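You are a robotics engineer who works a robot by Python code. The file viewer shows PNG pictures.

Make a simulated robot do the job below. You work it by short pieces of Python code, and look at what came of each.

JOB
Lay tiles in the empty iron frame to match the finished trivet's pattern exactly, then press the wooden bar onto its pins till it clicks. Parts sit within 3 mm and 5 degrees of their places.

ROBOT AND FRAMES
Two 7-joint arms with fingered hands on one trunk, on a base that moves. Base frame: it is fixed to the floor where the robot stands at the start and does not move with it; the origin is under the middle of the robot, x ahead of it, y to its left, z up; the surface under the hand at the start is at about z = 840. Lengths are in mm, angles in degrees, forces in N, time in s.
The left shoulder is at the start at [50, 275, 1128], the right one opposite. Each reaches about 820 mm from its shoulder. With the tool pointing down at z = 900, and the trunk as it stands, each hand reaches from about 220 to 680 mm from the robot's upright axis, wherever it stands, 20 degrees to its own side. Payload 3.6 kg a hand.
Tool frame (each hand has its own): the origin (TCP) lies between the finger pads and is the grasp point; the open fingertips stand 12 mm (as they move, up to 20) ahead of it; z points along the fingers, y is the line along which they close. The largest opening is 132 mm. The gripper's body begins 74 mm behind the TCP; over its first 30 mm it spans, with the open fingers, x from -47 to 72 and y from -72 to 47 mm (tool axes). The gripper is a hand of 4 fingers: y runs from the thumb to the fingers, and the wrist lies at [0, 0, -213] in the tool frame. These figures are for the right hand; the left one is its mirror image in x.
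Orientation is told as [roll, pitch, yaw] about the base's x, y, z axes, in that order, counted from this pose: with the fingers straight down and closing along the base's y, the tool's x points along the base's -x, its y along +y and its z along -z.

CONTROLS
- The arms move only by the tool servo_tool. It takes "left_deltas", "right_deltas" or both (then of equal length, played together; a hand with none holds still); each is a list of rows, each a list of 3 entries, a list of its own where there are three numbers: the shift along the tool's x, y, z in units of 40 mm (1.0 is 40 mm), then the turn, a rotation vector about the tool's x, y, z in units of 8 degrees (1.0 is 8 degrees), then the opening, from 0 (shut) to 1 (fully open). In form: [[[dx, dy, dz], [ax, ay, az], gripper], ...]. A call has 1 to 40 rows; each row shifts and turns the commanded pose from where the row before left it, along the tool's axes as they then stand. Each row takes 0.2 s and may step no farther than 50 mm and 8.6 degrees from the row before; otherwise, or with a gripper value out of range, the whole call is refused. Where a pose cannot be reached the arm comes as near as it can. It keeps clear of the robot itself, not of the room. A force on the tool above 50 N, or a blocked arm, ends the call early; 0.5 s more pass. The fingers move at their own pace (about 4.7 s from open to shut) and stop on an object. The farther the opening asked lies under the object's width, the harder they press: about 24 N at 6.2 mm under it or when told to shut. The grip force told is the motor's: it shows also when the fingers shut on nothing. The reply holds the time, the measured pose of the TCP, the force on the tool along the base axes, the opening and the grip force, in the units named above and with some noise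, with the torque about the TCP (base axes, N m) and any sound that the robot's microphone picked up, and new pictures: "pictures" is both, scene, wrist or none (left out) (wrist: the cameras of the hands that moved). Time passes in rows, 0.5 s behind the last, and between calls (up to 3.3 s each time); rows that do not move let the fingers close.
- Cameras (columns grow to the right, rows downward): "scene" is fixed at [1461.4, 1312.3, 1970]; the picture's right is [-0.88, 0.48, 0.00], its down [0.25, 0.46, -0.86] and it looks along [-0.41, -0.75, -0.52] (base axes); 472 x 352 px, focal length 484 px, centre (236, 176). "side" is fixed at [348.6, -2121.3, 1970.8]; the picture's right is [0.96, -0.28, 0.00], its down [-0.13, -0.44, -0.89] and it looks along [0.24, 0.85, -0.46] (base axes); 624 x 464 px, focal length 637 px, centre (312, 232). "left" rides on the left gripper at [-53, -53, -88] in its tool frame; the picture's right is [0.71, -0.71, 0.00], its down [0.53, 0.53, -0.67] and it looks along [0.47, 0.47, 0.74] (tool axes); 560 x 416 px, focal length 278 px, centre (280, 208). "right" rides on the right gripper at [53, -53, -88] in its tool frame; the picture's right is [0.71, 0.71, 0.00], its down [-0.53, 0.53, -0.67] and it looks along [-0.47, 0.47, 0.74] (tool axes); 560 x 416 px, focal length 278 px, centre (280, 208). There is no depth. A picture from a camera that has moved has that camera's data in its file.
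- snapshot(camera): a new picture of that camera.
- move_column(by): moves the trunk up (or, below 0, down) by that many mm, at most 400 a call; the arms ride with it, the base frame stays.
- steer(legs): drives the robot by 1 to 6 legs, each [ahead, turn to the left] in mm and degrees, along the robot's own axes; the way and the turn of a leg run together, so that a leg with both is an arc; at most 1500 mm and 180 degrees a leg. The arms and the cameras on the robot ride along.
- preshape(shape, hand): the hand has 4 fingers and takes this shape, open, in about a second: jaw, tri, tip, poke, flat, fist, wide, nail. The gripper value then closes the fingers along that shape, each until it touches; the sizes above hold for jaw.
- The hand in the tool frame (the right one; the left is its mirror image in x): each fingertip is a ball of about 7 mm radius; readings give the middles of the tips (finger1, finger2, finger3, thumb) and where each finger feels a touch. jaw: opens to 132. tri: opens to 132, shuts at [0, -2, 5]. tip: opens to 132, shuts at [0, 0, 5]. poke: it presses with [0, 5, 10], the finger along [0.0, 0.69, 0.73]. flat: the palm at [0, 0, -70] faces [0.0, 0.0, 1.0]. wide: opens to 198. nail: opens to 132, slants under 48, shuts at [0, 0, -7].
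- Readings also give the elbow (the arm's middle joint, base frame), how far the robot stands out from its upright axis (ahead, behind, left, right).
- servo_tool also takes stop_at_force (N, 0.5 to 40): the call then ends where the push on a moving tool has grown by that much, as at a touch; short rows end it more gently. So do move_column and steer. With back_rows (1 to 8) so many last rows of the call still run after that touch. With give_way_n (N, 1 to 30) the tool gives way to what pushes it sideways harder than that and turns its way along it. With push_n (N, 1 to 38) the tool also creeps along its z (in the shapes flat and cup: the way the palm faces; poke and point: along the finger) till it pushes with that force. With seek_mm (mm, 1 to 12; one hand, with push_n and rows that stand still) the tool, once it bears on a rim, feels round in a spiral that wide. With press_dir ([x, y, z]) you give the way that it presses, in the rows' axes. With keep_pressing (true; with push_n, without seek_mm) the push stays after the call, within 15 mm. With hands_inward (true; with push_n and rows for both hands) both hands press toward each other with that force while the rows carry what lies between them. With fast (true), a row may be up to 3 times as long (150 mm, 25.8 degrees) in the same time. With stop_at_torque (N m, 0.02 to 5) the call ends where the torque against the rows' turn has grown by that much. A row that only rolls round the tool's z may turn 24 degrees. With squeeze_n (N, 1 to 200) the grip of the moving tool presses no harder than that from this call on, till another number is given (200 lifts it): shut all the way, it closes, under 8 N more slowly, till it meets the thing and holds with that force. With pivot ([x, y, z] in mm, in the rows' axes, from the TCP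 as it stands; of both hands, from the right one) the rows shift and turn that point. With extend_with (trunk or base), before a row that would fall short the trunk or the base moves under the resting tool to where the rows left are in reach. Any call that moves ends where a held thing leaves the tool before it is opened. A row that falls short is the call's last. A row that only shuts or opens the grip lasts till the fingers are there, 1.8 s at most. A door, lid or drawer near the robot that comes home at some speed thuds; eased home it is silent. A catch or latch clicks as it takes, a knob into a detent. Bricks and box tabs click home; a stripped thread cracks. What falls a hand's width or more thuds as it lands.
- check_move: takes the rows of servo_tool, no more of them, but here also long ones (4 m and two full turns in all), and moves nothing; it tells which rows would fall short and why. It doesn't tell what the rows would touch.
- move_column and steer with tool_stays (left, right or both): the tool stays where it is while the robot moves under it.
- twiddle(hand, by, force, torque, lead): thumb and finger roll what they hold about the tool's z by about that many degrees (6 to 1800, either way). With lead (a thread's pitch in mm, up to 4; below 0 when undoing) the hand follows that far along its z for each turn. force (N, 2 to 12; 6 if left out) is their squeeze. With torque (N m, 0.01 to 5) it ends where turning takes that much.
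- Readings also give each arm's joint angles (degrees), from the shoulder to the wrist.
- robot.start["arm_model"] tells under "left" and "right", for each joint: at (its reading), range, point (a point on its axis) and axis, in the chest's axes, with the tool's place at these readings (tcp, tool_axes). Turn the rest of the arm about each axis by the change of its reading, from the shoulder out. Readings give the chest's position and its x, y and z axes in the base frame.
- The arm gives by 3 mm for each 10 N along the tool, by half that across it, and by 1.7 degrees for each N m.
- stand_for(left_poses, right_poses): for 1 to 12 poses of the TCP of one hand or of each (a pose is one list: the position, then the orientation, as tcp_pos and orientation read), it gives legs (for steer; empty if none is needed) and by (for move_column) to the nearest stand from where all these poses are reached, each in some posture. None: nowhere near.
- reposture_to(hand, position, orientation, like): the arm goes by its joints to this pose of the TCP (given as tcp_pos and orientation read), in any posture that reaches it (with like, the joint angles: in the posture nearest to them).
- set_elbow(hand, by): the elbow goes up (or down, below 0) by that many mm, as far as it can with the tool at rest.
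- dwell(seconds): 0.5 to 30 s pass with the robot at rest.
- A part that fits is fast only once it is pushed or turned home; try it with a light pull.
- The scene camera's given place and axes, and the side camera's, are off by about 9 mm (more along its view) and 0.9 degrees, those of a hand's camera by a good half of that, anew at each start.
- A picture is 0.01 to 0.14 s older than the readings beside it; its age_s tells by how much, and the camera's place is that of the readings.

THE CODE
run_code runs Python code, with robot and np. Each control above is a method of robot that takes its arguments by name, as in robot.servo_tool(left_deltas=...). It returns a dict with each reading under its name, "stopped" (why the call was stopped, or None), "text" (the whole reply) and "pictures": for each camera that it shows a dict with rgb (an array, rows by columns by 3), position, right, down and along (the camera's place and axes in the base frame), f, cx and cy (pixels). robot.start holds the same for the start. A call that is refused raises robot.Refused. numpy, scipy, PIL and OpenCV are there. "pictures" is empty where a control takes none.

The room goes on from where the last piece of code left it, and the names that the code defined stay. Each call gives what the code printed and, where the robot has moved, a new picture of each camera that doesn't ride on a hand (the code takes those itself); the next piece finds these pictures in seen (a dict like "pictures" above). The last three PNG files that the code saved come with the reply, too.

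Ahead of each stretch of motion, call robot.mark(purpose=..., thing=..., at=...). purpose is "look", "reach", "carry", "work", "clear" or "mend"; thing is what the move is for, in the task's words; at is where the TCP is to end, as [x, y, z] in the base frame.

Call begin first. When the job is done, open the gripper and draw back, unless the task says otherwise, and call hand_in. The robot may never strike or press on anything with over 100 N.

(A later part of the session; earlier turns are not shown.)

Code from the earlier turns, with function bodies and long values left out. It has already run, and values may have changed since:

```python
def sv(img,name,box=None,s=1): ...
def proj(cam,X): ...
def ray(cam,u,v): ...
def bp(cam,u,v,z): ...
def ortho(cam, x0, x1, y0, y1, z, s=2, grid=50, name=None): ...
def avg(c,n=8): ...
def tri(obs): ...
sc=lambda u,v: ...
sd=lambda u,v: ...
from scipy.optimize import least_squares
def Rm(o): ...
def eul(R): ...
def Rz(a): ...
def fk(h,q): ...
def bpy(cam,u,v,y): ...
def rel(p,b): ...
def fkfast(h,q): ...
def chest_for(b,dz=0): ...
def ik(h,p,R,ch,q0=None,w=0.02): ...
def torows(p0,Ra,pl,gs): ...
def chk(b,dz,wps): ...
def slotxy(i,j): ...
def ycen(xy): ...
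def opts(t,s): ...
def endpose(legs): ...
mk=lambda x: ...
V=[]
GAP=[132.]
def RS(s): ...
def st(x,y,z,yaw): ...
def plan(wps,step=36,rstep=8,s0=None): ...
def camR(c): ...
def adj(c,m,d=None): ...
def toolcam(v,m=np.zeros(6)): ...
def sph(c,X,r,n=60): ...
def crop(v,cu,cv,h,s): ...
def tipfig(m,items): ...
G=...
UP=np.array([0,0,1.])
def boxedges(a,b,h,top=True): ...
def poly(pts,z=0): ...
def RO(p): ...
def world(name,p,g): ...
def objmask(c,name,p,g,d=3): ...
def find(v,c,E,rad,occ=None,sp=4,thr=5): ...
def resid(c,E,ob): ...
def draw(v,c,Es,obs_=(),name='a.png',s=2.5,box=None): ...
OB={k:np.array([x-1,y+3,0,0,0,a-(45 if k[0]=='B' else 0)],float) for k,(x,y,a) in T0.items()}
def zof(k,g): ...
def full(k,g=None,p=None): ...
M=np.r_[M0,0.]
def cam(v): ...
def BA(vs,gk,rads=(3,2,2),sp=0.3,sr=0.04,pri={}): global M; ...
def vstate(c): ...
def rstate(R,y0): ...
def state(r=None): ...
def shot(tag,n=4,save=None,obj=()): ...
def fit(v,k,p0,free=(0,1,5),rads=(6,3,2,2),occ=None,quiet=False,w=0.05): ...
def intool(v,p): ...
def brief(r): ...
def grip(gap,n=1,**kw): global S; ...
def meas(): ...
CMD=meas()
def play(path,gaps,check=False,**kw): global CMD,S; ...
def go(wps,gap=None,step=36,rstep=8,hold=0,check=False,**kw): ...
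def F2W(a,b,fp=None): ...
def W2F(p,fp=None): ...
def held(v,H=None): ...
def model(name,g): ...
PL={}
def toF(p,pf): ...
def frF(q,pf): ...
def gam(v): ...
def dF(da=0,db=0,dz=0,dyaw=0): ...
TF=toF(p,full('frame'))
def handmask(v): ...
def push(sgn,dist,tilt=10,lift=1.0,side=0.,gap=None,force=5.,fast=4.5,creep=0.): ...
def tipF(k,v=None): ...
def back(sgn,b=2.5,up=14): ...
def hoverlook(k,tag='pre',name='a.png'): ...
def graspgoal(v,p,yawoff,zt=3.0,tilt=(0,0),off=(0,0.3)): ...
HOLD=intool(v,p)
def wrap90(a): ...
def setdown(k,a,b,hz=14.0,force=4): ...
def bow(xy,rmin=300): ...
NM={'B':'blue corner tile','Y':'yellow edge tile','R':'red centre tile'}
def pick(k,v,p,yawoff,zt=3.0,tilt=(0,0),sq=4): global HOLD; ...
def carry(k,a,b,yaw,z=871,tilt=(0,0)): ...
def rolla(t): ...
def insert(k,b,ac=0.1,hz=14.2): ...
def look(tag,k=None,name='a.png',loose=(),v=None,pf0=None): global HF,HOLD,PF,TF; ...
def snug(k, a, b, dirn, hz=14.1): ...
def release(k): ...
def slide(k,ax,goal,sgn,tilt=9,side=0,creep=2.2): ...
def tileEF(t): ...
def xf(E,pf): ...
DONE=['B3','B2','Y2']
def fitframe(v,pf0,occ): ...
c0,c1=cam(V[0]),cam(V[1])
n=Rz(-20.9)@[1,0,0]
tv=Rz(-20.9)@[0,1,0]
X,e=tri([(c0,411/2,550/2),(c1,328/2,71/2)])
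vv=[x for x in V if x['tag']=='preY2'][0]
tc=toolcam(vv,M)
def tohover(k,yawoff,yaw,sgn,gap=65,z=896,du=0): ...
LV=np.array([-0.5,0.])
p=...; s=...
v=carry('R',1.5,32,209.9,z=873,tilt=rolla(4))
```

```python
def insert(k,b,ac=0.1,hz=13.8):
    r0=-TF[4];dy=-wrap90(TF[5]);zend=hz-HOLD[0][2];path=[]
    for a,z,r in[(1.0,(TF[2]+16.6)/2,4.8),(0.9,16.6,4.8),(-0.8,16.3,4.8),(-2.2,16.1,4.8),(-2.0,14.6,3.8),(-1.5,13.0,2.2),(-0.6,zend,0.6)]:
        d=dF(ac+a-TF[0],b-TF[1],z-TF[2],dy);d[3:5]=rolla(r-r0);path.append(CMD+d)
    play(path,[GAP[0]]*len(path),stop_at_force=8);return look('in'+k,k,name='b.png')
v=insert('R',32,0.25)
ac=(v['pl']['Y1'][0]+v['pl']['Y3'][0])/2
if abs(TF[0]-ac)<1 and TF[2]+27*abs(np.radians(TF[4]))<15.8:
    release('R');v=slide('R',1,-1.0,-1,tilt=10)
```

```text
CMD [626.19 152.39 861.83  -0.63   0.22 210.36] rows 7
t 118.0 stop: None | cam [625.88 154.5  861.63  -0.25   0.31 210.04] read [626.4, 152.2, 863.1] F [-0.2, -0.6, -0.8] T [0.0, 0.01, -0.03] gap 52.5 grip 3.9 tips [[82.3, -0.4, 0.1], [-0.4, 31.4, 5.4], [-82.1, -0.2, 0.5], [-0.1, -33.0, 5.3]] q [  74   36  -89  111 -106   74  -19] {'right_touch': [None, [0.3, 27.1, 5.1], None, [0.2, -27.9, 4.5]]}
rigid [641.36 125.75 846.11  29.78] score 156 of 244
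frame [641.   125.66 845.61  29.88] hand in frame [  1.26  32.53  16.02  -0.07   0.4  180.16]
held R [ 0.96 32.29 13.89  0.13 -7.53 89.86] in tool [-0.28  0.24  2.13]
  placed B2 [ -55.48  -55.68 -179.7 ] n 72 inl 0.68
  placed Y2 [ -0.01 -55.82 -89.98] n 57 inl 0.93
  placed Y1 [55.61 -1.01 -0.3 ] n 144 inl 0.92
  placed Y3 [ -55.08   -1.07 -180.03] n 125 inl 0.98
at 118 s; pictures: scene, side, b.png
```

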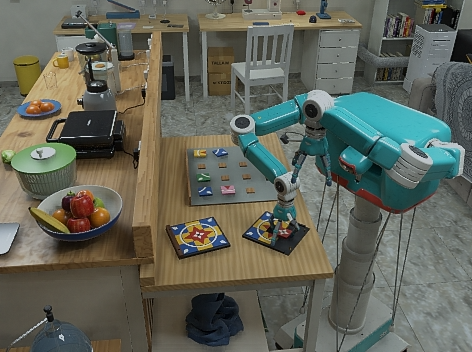

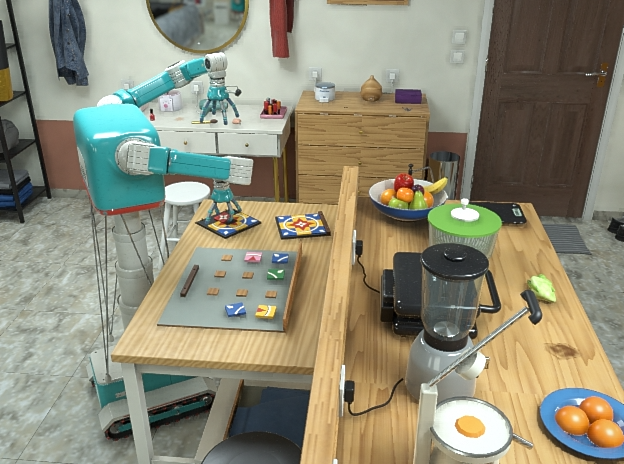

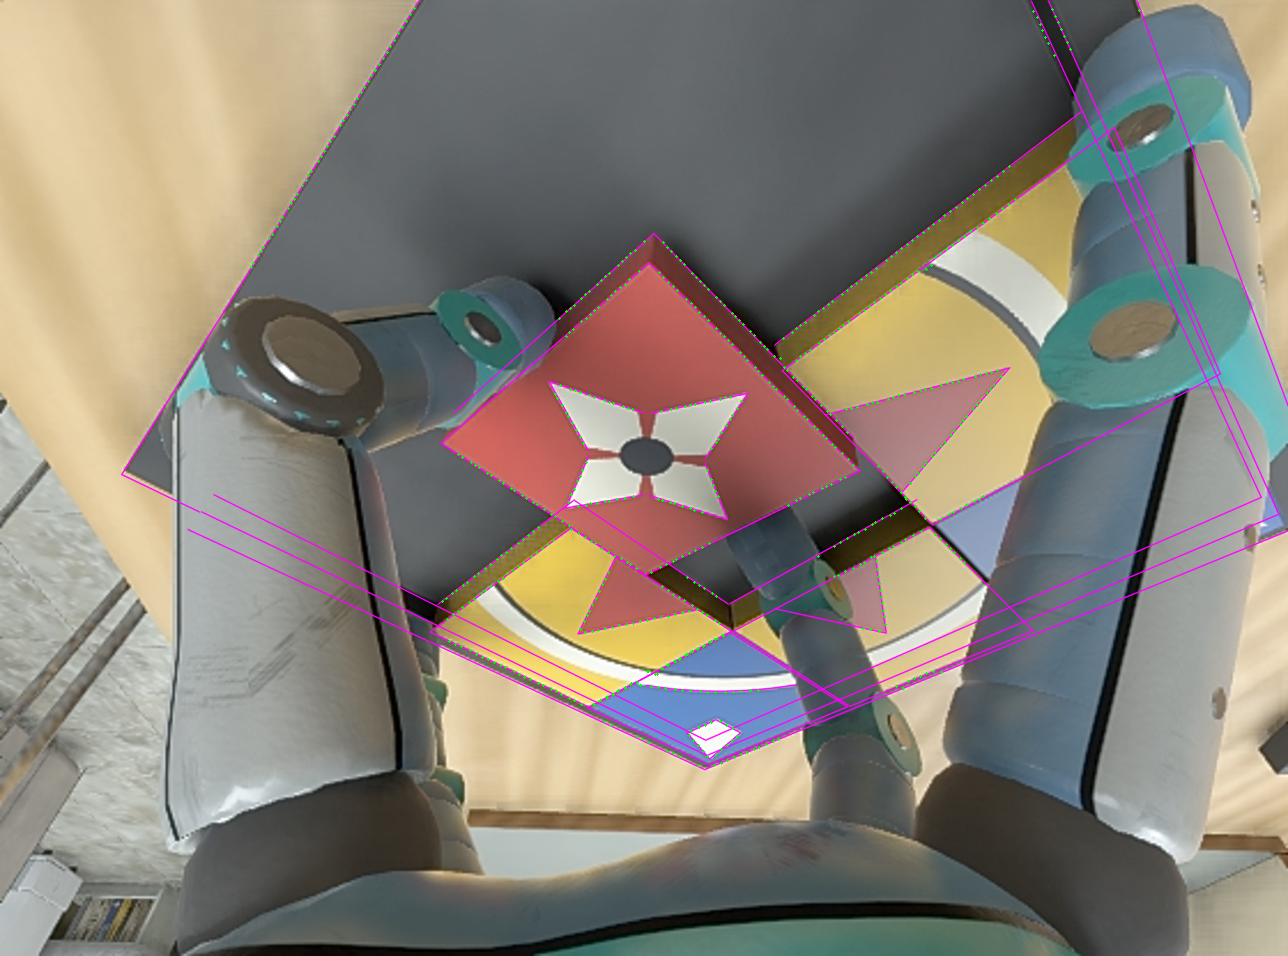

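```python
path=[CMD+dF(-1.5,0,0),CMD+dF(-3,0,0),CMD+dF(-3.2,0,-0.6)+np.r_[0,0,0,rolla(-0.5),0],CMD+dF(-3,0,-1.5)+np.r_[0,0,0,rolla(-1),0]]
play(path,[GAP[0]]*4,stop_at_force=8);v=look('inR2','R')
```

```text
CMD [623.58 150.9  860.33  -1.13   1.09 210.36] rows 4
t 119.1 stop: None | cam [624.4  152.77 860.67  -0.55   1.04 209.98] read [624.1, 152.6, 862.2] F [-0.4, 0.0, -0.8] T [0.06, 0.01, -0.04] gap 52.5 grip 3.6 tips [[82.3, -0.4, 0.1], [-0.4, 31.4, 5.4], [-82.1, -0.2, 0.5], [-0.1, -33.0, 5.3]] q [  74   36  -89  110 -106   74  -19] {'right_touch': [None, [-0.3, 26.6, 5.2], None, [0.2, -28.1, 4.7]]}
rigid [642.04 124.3  846.6   29.77] score 156 of 232
frame [641.64 124.17 846.16  29.87] hand in frame [ -0.71  33.39  14.51   0.04   1.17 180.12]
held R [-0.61 33.07 12.31  0.48 -0.14 90.01] in tool [0.14 0.32 2.19]
  placed B2 [ -55.51  -55.58 -179.62] n 75 inl 0.64
  placed Y2 [  0.04 -55.85 -89.97] n 59 inl 0.90
  placed Y1 [55.67 -0.95 -0.32] n 137 inl 0.91
  placed Y3 [ -55.13   -0.96 -179.96] n 120 inl 0.96
at 119 s; pictures: scene, side, a.png
```

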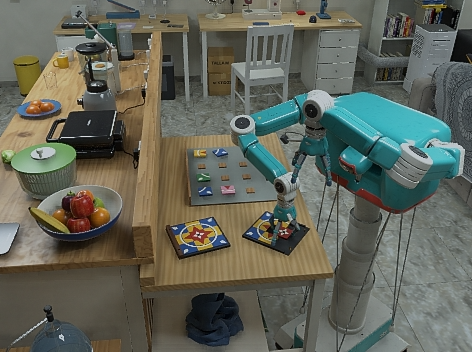

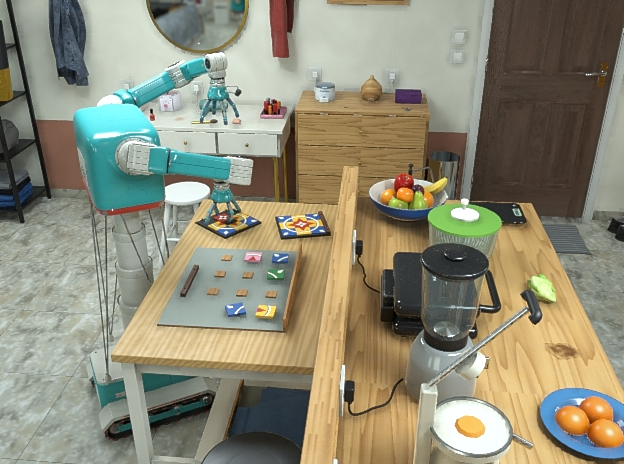

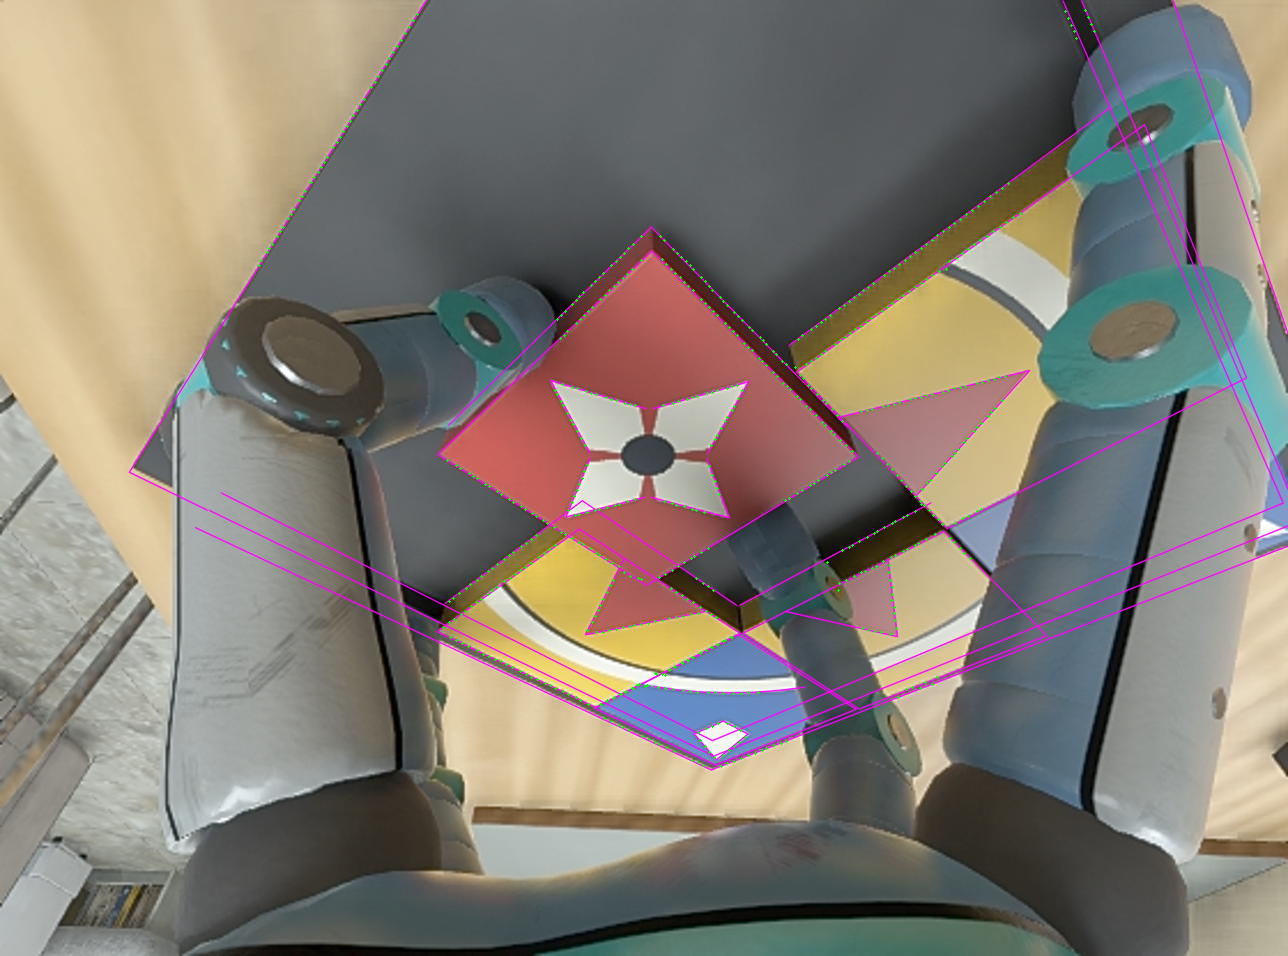

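```python
release('R');v=slide('R',1,-1.0,-1,tilt=10,side=0.5)
```

```text
t 120.4 stop: None | cam [624.34 152.83 861.08  -0.5    0.98 210.04] read [624.0, 152.7, 862.5] F [0.6, 0.3, -0.3] T [-0.03, 0.0, 0.01] gap 59.3 grip 0.1 tips [[95.2, 1.1, -8.2], [0.2, 35.5, 5.6], [-92.7, 0.2, -6.8], [0.0, -36.7, 4.4]] q [  74   36  -89  110 -106   74  -19] {'left_mean force': [-0.04, -0.11, -0.01], 'right_mean force': [0.09, 0.0, -0.01]}
rigid [642.11 123.58 845.96  29.84] score 217 of 299
frame [641.69 124.16 846.    29.85] hand in frame [ -0.78  33.5   15.07   0.06   1.1  180.19]
  placed B2 [ -55.74  -55.87 -179.63] n 67 inl 0.63
  placed Y2 [ -0.04 -56.06 -89.99] n 55 inl 0.93
  placed Y1 [55.6  -1.12 -0.26] n 187 inl 0.93
  placed Y3 [ -55.38   -1.15 -179.97] n 157 inl 0.96
  placed R [-0.61 33.7  90.14] n 249 inl 0.94
6dof [-0.67 33.61  8.44  0.12  0.1  90.14]
CMD [643.42 118.21 865.97  -9.75  -3.96 210.36] rows 14
t 123.5 stop: None | cam [643.24 121.8  866.28  -9.09  -3.88 210.36] read [643.2, 119.5, 868.8] F [-0.5, 0.3, -0.1] T [0.03, 0.02, 0.03] gap 61.0 grip 0.0 tips [[94.7, 0.2, -7.2], [0.2, 35.5, 5.6], [-94.6, -0.2, -7.8], [-0.4, -38.1, 5.5]] q [  77   37  -92  111 -107   81  -18] {'right_touch': [None, None, None, [-0.4, -32.7, 7.9]]}
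rigid [642.33 125.22 844.9   29.87] score 258 of 346
frame [642.32 125.27 844.91  29.86] hand in frame [ -0.93  -3.47  21.37  -9.82   1.16 180.5 ]
  placed B3 [ 55.66 -54.92 -90.27] n 93 inl 0.71
  placed B2 [ -55.6   -55.19 -179.84] n 108 inl 0.50
  placed Y2 [ -0.18 -55.62 -90.04] n 101 inl 0.66
  placed Y1 [55.4  -0.42 -0.15] n 221 inl 0.95
  placed Y3 [ -55.62   -0.45 -180.03] n 92 inl 0.86
  placed R [-0.54 -0.61 89.93] n 203 inl 0.81
tip [-1.84 33.13  9.47]
at 124 s; pictures: scene, side, a.png
```

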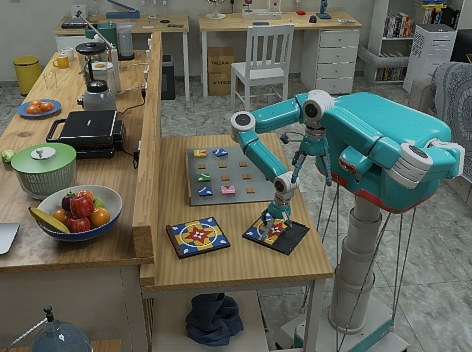

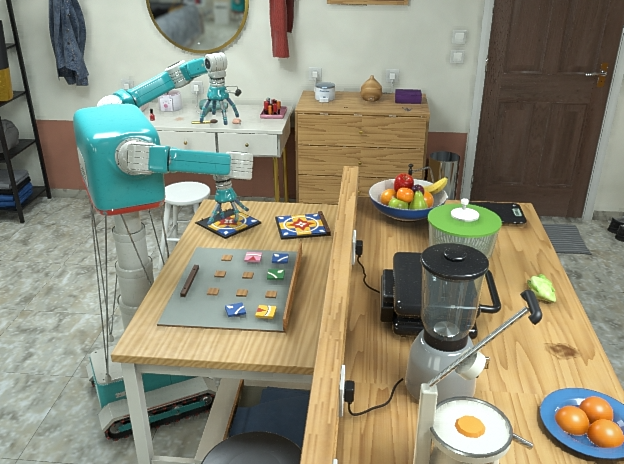

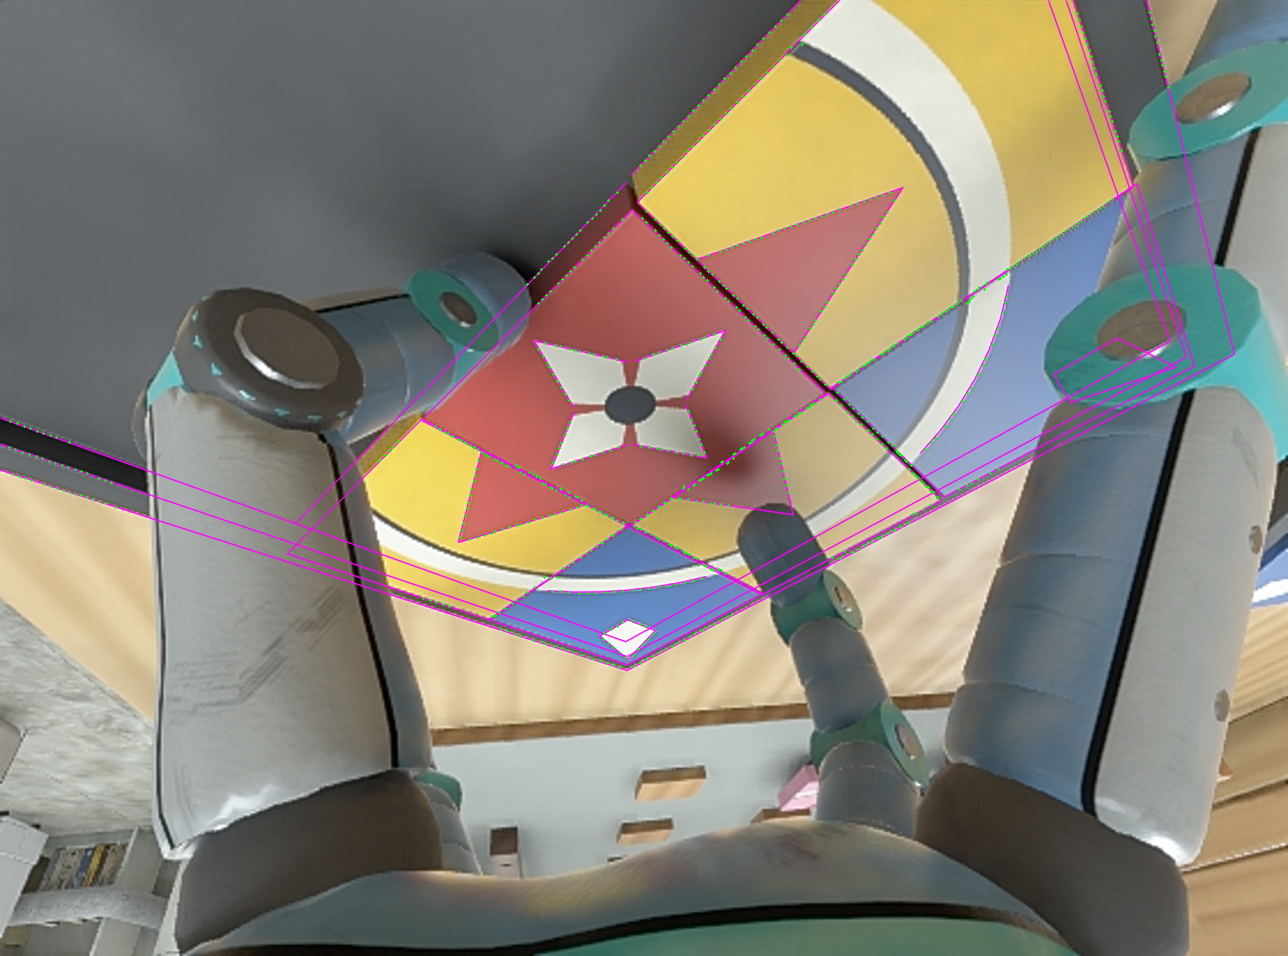

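```python
PL['R']=v['pl']['R'];DONE.append('R');PL['Y1'][:2]=[55.5,-0.65];PL['Y3'][:2]=[-55.4,-0.7];PL['R'][1]=-0.8;PL['B2'][1]=-55.4;PL['B3'][1]=-55.3
def rollb(t): return np.cross(Rz(OB['frame'][5])@[0,1,0],UP)[:2]*t   # raises the +b side
v,p=tohover('B4',90,181,-1)
pick('B4',v,p,90)
v=carry('B4',37.5,55.5,119.9,z=874,tilt=rollb(-1.5))
```

```text
CMD [ 561.28 -497.16  896.     -0.5     0.    181.31] rows 23
t 128.7 stop: None | cam [ 559.58 -496.36  893.21    0.02    0.03  181.42] read [559.1, -498.4, 893.4] F [-0.1, 1.2, -0.4] T [0.0, -0.01, -0.03] gap 65.7 grip 0.1 tips [[94.7, 0.2, -7.2], [-0.2, 39.6, 4.6], [-94.6, -0.2, -7.8], [-0.1, -38.7, 5.4]] q [  50  113 -107   85  -51   43 -121] {}
B4 [ 563.5  -496.21  863.16    0.      0.     91.65] score 215 of 230 in tool [ 3.94 -0.04 30.04]
CMD [ 565.2  -497.01  868.95   -0.52   -0.03  181.54] rows 6
t 130.3 stop: None | cam [ 562.81 -495.56  865.55    0.02    0.08  181.31] read [564.9, -497.2, 865.5] F [-0.2, 0.0, 0.7] T [0.03, -0.01, 0.02] gap 65.7 grip 0.0 tips [[94.7, 0.2, -7.2], [-0.2, 39.6, 4.6], [-94.6, -0.2, -7.8], [-0.1, -38.7, 5.4]] q [  48  109 -108   82  -48   39 -122] {}
B4 [ 561.67 -496.95  863.06    0.      0.     91.55] score 241 of 267 in tool [-1.16  1.36  2.49]
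t 131.6 stop: None | cam [ 562.56 -495.24  865.76    0.      0.07  181.36] read [564.7, -496.9, 865.6] F [0.1, -0.7, -1.1] T [0.01, -0.02, 0.03] gap 52.3 grip 3.5 tips [[89.6, 0.1, -4.3], [-0.1, 32.6, 4.6], [-91.3, 0.2, -3.9], [-0.5, -32.6, 5.1]] q [  48  109 -108   82  -48   39 -122] {'left_mean force': [-0.08, 0.17, -0.06], 'right_mean force': [0.05, -0.24, 0.2], 'right_touch': [None, [0.9, 27.5, 4.5], None, [0.0, -28.1, 5.0]]}
fit B4 [ 561.59 -495.27  863.37   -0.16    0.07   91.67] n 218 med 0.07 inl 1.00
HOLD [-0.97  0.01  2.39]
CMD [646.96 190.64 874.    -1.8   -0.75 119.9 ] rows 25
t 137.1 stop: None | cam [645.46 190.66 876.6   -1.56  -0.88 119.7 ] read [646.9, 189.6, 877.2] F [0.2, 0.6, -0.4] T [0.03, -0.04, 0.0] gap 50.8 grip 3.6 tips [[88.6, 0.2, -2.9], [-0.1, 32.6, 4.6], [-89.0, 0.0, -4.1], [-0.5, -32.6, 5.1]] q [  77   30  -87  102 -103   77   69] {'right_touch': [None, [0.0, 27.1, 4.8], None, [0.1, -28.1, 5.1]]}
rigid [640.06 123.07 845.99  29.7 ] score 170 of 198
B2 not seen
Y2 not seen
frame [640.41 123.15 846.06  29.75] hand in frame [37.89 56.1  30.54 -1.79  0.01 89.94]
held B4 [37.79 56.96 27.65 -2.96 -0.38  0.11] in tool [-0.95  0.1   2.86]
  placed Y1 [55.15 -0.6  -0.18] n 154 inl 1.00
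  placed Y3 [ -55.73   -0.7  -179.98] n 23 inl 0.96
  placed R [-0.8  -0.72 90.21] n 107 inl 0.97
at 137 s; pictures: scene, side, b.png, a.png
```

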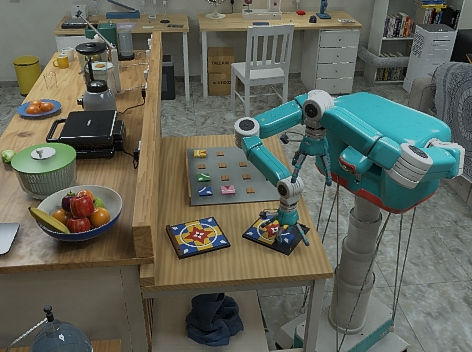

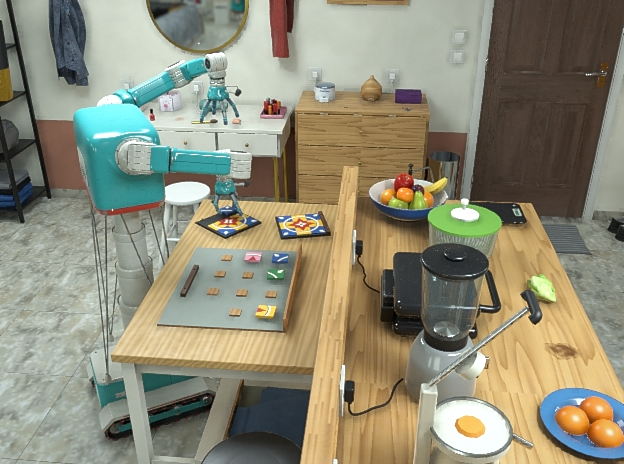

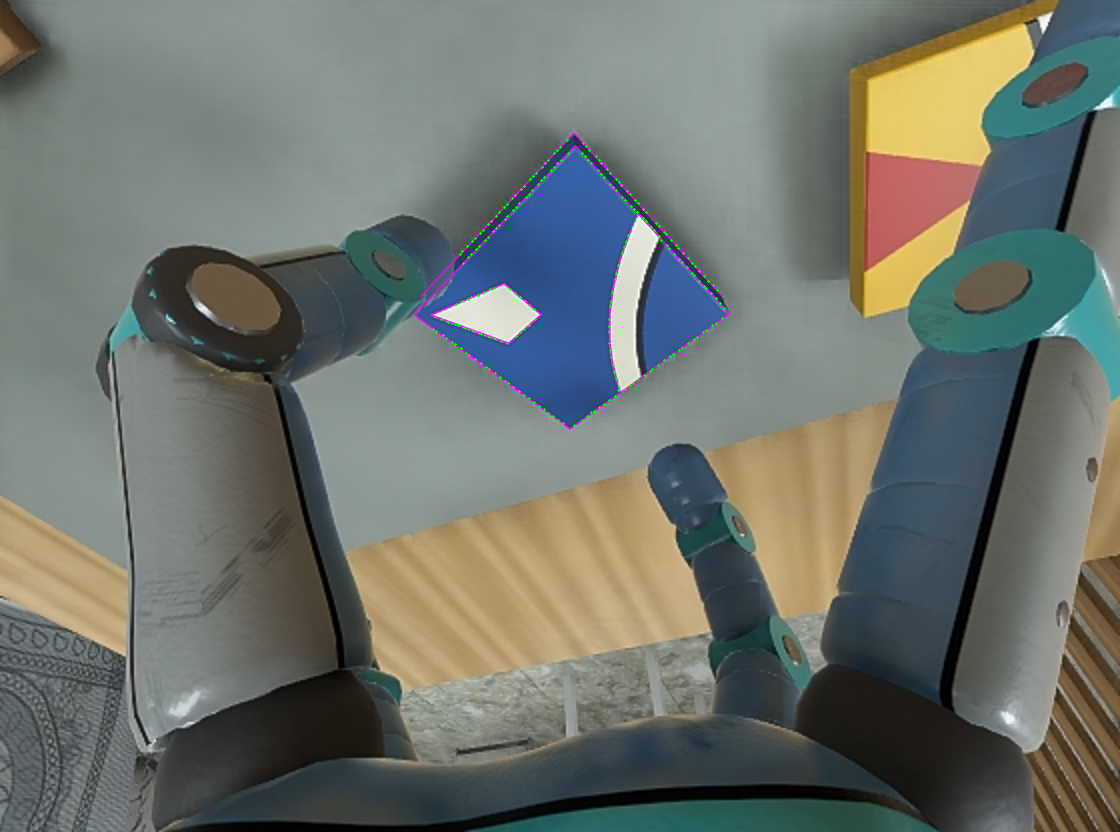

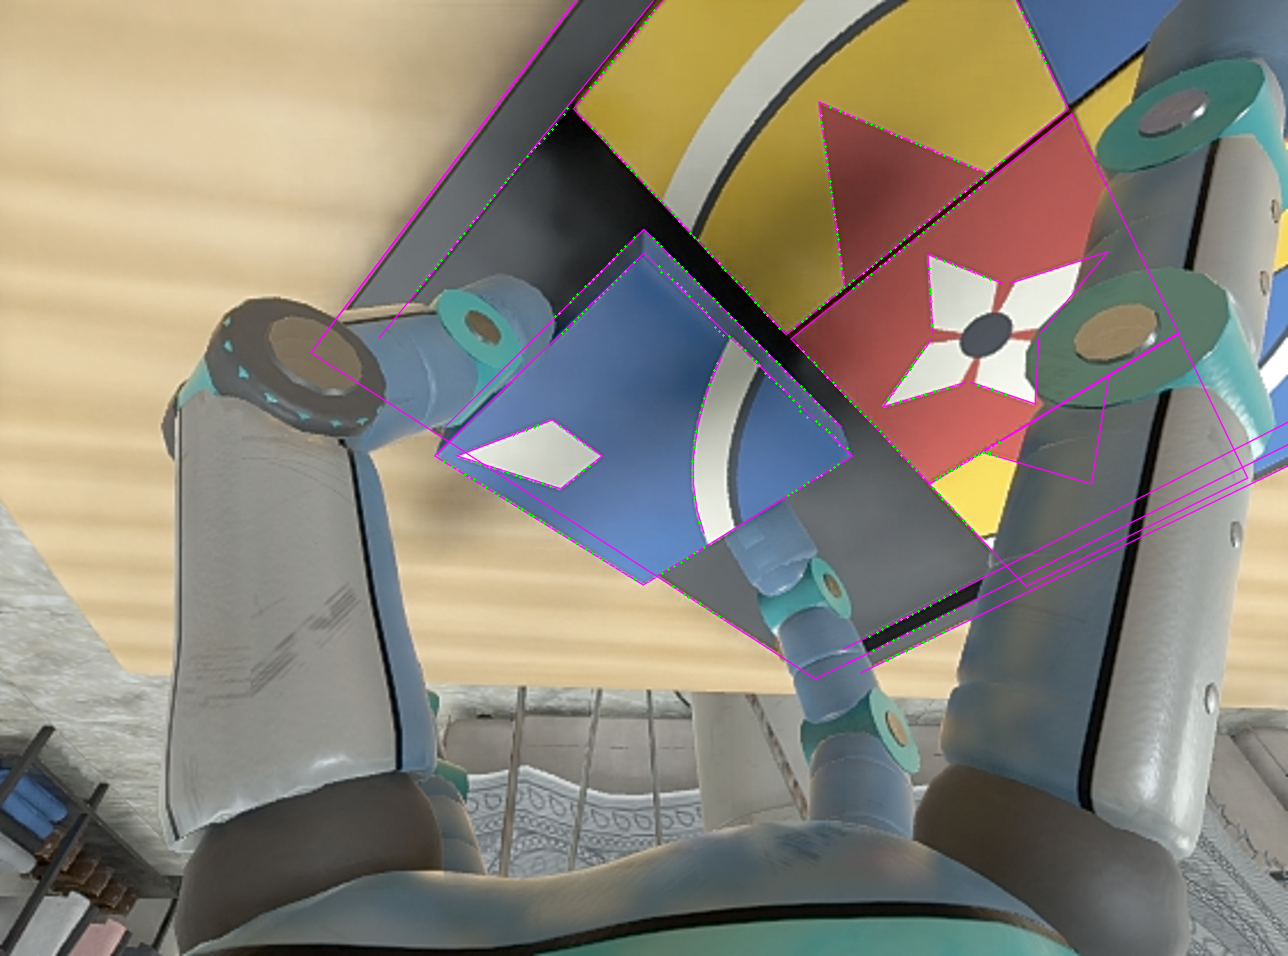

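```python
def snug(k,a,b,dirn,hz=13.9,roll=np.zeros(2)):
    dy=-wrap90(TF[5]);dz=hz-HF[2];u=np.array(dirn,float);t=np.array([a,b])-TF[:2]
    path=[CMD+dF(*(t+u*s),dz*f,dy)+np.r_[0,0,0,roll*f,0] for s,f in[(-2.6,0.3),(-2.6,0.62),(-2.4,0.88),(-1.2,1),(0.1,1),(1.0,1)]]
    play(path,[GAP[0]]*len(path),stop_at_force=9);return look('down'+k,k,name='b.png')
v=snug('B4',38,54.3,(0,-1),roll=rollb(1.5))
if abs(TF[1]-v['pl']['Y1'][1]-54.9)<0.6 and TF[2]<14:
    release('B4');v=slide('B4',0,55.7,+1,tilt=9,side=0.8)
```

```text
CMD [648.96 187.57 857.36  -0.5    0.   119.79] rows 6
t 138.8 stop: None | cam [650.2  189.02 859.52  -0.27  -0.39 119.73] read [649.6, 188.7, 859.8] F [-1.1, 1.0, 1.1] T [-0.03, 0.06, -0.02] gap 50.7 grip 3.7 tips [[88.6, 0.2, -2.9], [-0.1, 32.6, 4.6], [-89.0, 0.0, -4.1], [-0.5, -32.6, 5.1]] q [  75   30  -88  101 -105   75   68] {'right_touch': [None, [0.1, 28.2, 8.1], None, [-0.6, -28.0, 4.8]]}
rigid [641.64 122.76 846.09  29.81] score 147 of 168
B2 not seen
Y2 not seen
frame [641.79 122.8  846.09  29.9 ] hand in frame [40.3  53.22 13.43 -0.43 -0.2  89.83]
held B4 [40.35 54.29 10.59 -1.33 -0.22 -0.02] in tool [-1.09 -0.04  2.83]
  placed Y1 [55.34 -0.7  -0.11] n 126 inl 1.00
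  placed R [-0.62 -0.68 90.14] n 81 inl 1.00
t 139.8 stop: None | cam [651.03 187.21 859.41  -0.33  -0.22 119.74] read [651.3, 187.3, 858.5] F [-0.4, -0.1, 0.0] T [-0.03, 0.0, 0.0] gap 58.6 grip 0.0 tips [[88.6, 0.2, -2.9], [0.1, 35.7, 5.8], [-87.7, 0.1, -2.8], [0.3, -37.3, 4.9]] q [  75   30  -88  101 -104   75   67] {'left_mean force': [0.04, -0.16, -0.34], 'right_mean force': [0.1, 0.52, 1.28], 'right_touch': [None, [-1.8, 35.7, 13.0], None, None]}
rigid [641.98 121.92 846.21  29.88] score 169 of 194
B2 not seen
Y2 not seen
frame [641.98 122.02 846.17  29.94] hand in frame [40.39 51.97 13.24 -0.4  -0.03 89.8 ]
  placed Y1 [55.44 -0.82 -0.1 ] n 163 inl 0.96
  placed R [-0.52 -0.83 90.11] n 93 inl 1.00
  placed B4 [40.73 53.93  0.11] n 192 inl 0.84
6dof [40.74 53.89  8.61  0.24 -0.27 -0.06]
CMD [665.27 196.   864.07   3.97  -7.81 119.79] rows 10
t 142.1 stop: None | cam [666.2  199.37 865.73   4.05  -7.9  119.62] read [666.3, 197.7, 866.0] F [0.1, -0.2, 0.4] T [0.01, 0.0, -0.02] gap 59.8 grip 0.1 tips [[94.6, -0.4, -9.0], [-0.3, 36.5, 5.3], [-92.2, 0.2, -4.8], [-0.6, -35.6, 5.4]] q [  76   32  -89  104 -113   71   73] {'right_touch': [None, [0.3, 31.6, 6.0], None, None]}
rigid [641.64 124.17 846.38  29.8 ] score 159 of 184
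B2 not seen
Y2 not seen
Y3 not seen
frame [641.6  124.4  846.2   29.86] hand in frame [58.66 52.77 19.53 -0.42 -8.87 89.77]
  placed B3 [ 55.59 -55.63 -90.11] n 40 inl 0.97
  placed Y1 [55.34 -0.95 -0.1 ] n 178 inl 0.98
  placed R [-0.58 -0.92 90.  ] n 67 inl 0.96
  placed B4 [55.63 54.67  0.14] n 163 inl 0.77
tip [23.42 53.16  8.66]
at 142 s; pictures: scene, side, b.png, a.png
```

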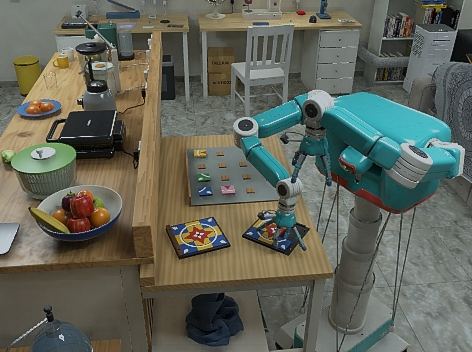

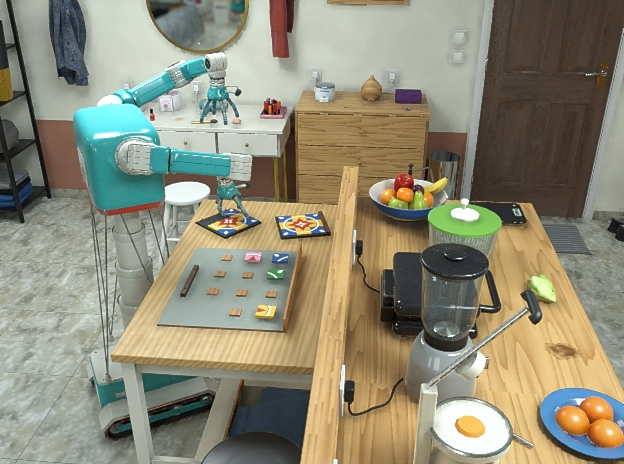

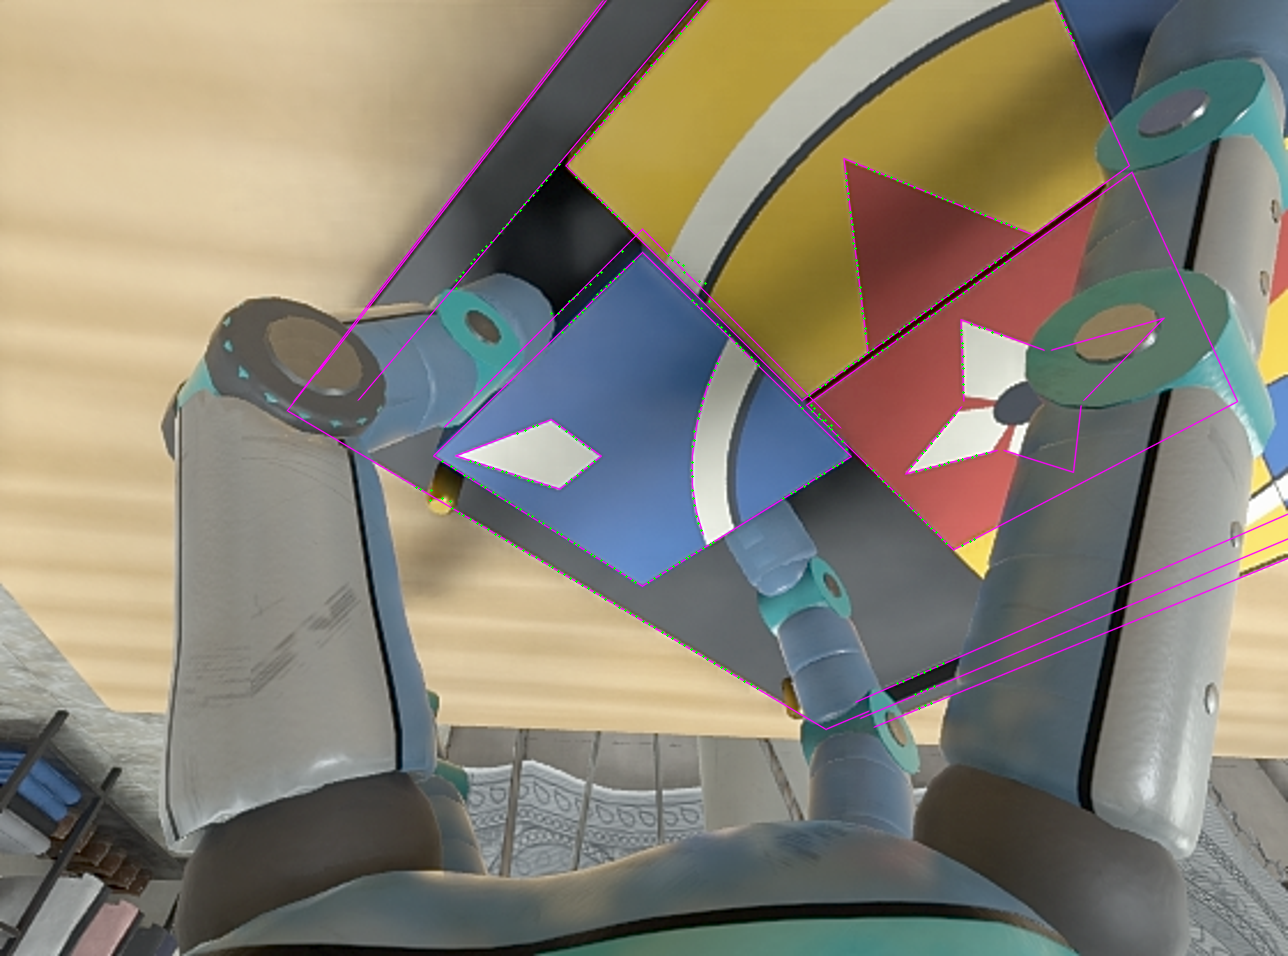

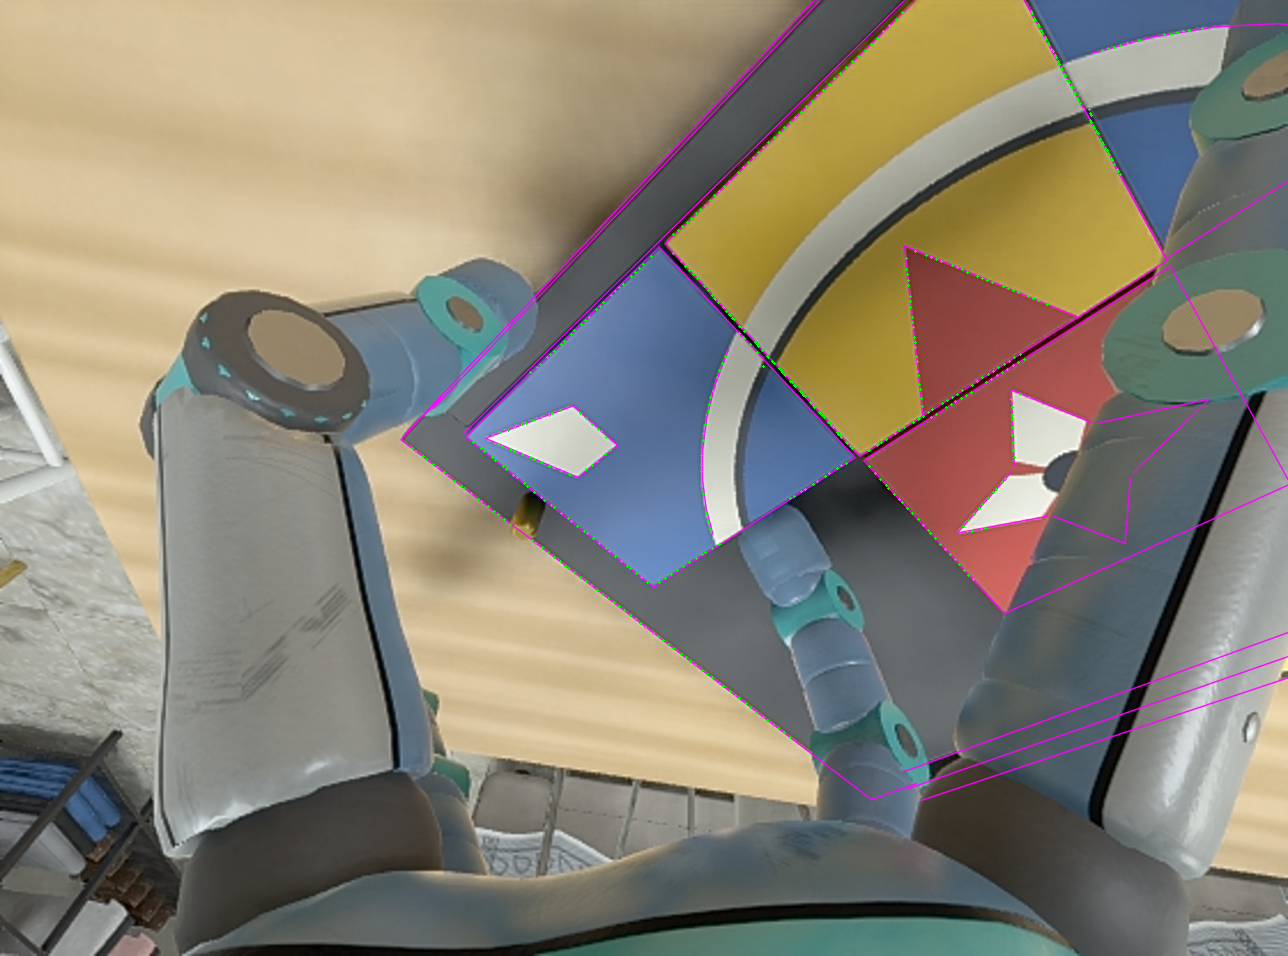

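```python
PL['B4']=v['pl']['B4'];DONE.append('B4');PL['Y1'][1]=-0.85;PL['B3'][1]=-55.5
v,p=tohover('B1',0,72,+1,gap=64)
pick('B1',v,p,0,zt=3.3)
v=carry('B1',-37.5,55.5,119.9,z=873,tilt=rollb(-0.7))
```

```text
CMD [ 766.19 -226.    896.     -0.5     0.     72.13] rows 17
t 146.0 stop: None | cam [ 766.89 -224.11  894.29   -0.2    -0.12   72.15] read [767.8, -226.1, 895.0] F [-0.1, 0.0, -0.7] T [-0.01, -0.01, -0.03] gap 63.5 grip 0.0 tips [[95.6, -0.2, -8.7], [0.0, 38.7, 5.1], [-94.8, 0.2, -7.6], [0.1, -37.9, 5.1]] q [ 63  84 -85  92 -85  63  49] {}
B1 [ 766.43 -224.93  862.42    0.      0.     72.22] score 151 of 217 in tool [ 0.83  0.29 31.88]
CMD [ 765.73 -226.81  867.42   -0.3     0.12   72.2 ] rows 6
t 147.7 stop: None | cam [ 764.57 -225.2   866.34   -0.31   -0.01   72.19] read [766.9, -226.8, 865.6] F [0.6, 0.6, 0.3] T [0.0, 0.04, 0.02] gap 63.5 grip 0.0 tips [[95.6, -0.2, -8.7], [0.0, 38.7, 5.1], [-94.8, 0.2, -7.6], [0.1, -37.9, 5.1]] q [ 60  81 -86  90 -87  60  49] {}
B1 [ 765.03 -225.62  863.65    0.      0.     72.15] score 183 of 244 in tool [ 0.24 -0.56  2.69]
t 148.8 stop: None | cam [ 764.62 -225.19  866.42   -0.3    -0.04   72.19] read [766.9, -226.8, 865.7] F [0.2, -1.3, 0.3] T [0.0, -0.02, -0.02] gap 52.5 grip 4.8 tips [[90.7, 0.4, -5.2], [0.1, 32.6, 5.2], [-90.1, -0.1, -4.4], [-0.2, -31.9, 5.7]] q [ 60  81 -86  90 -87  60  49] {'left_mean force': [0.06, 0.09, -0.23], 'right_mean force': [0.2, 0.03, -0.08], 'right_touch': [None, [-0.1, 28.2, 4.8], None, [0.6, -26.3, 4.3]]}
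fit B1 [ 763.59 -225.22  864.24   -1.01   -0.04   72.16] n 219 med 0.16 inl 0.73
HOLD [0.32 0.98 2.19]
CMD [582.12 154.88 873.    -1.11  -0.35 119.9 ] rows 17
t 152.6 stop: None | cam [584.17 156.06 872.27  -0.85  -0.35 119.63] read [584.9, 154.7, 873.6] F [1.7, 0.0, -0.5] T [-0.03, 0.0, -0.01] gap 51.9 grip 3.9 tips [[82.4, 0.2, -0.6], [0.1, 32.6, 5.2], [-82.9, -0.3, 0.2], [-0.2, -31.9, 5.7]] q [  75   35  -89  118 -109   78   81] {'right_touch': [None, [0.2, 27.2, 5.2], None, [0.1, -27.2, 4.5]]}
rigid [641.03 123.16 845.78  29.88] score 169 of 245
B3 not seen
Y2 not seen
Y1 not seen
frame [640.86 123.37 845.46  29.89] hand in frame [-32.85  56.59  26.81  -0.91   0.12  89.74]
held B1 [-33.82  56.13  24.37  -1.5    0.31  89.6 ] in tool [0.42 0.97 2.45]
  placed Y3 [ -55.71   -1.01 -179.95] n 148 inl 0.77
  placed R [-0.6  -1.07 89.68] n 155 inl 0.79
  placed B4 [55.94 54.7   0.47] n 75 inl 0.88
at 153 s; pictures: scene, side, b.png, a.png
```

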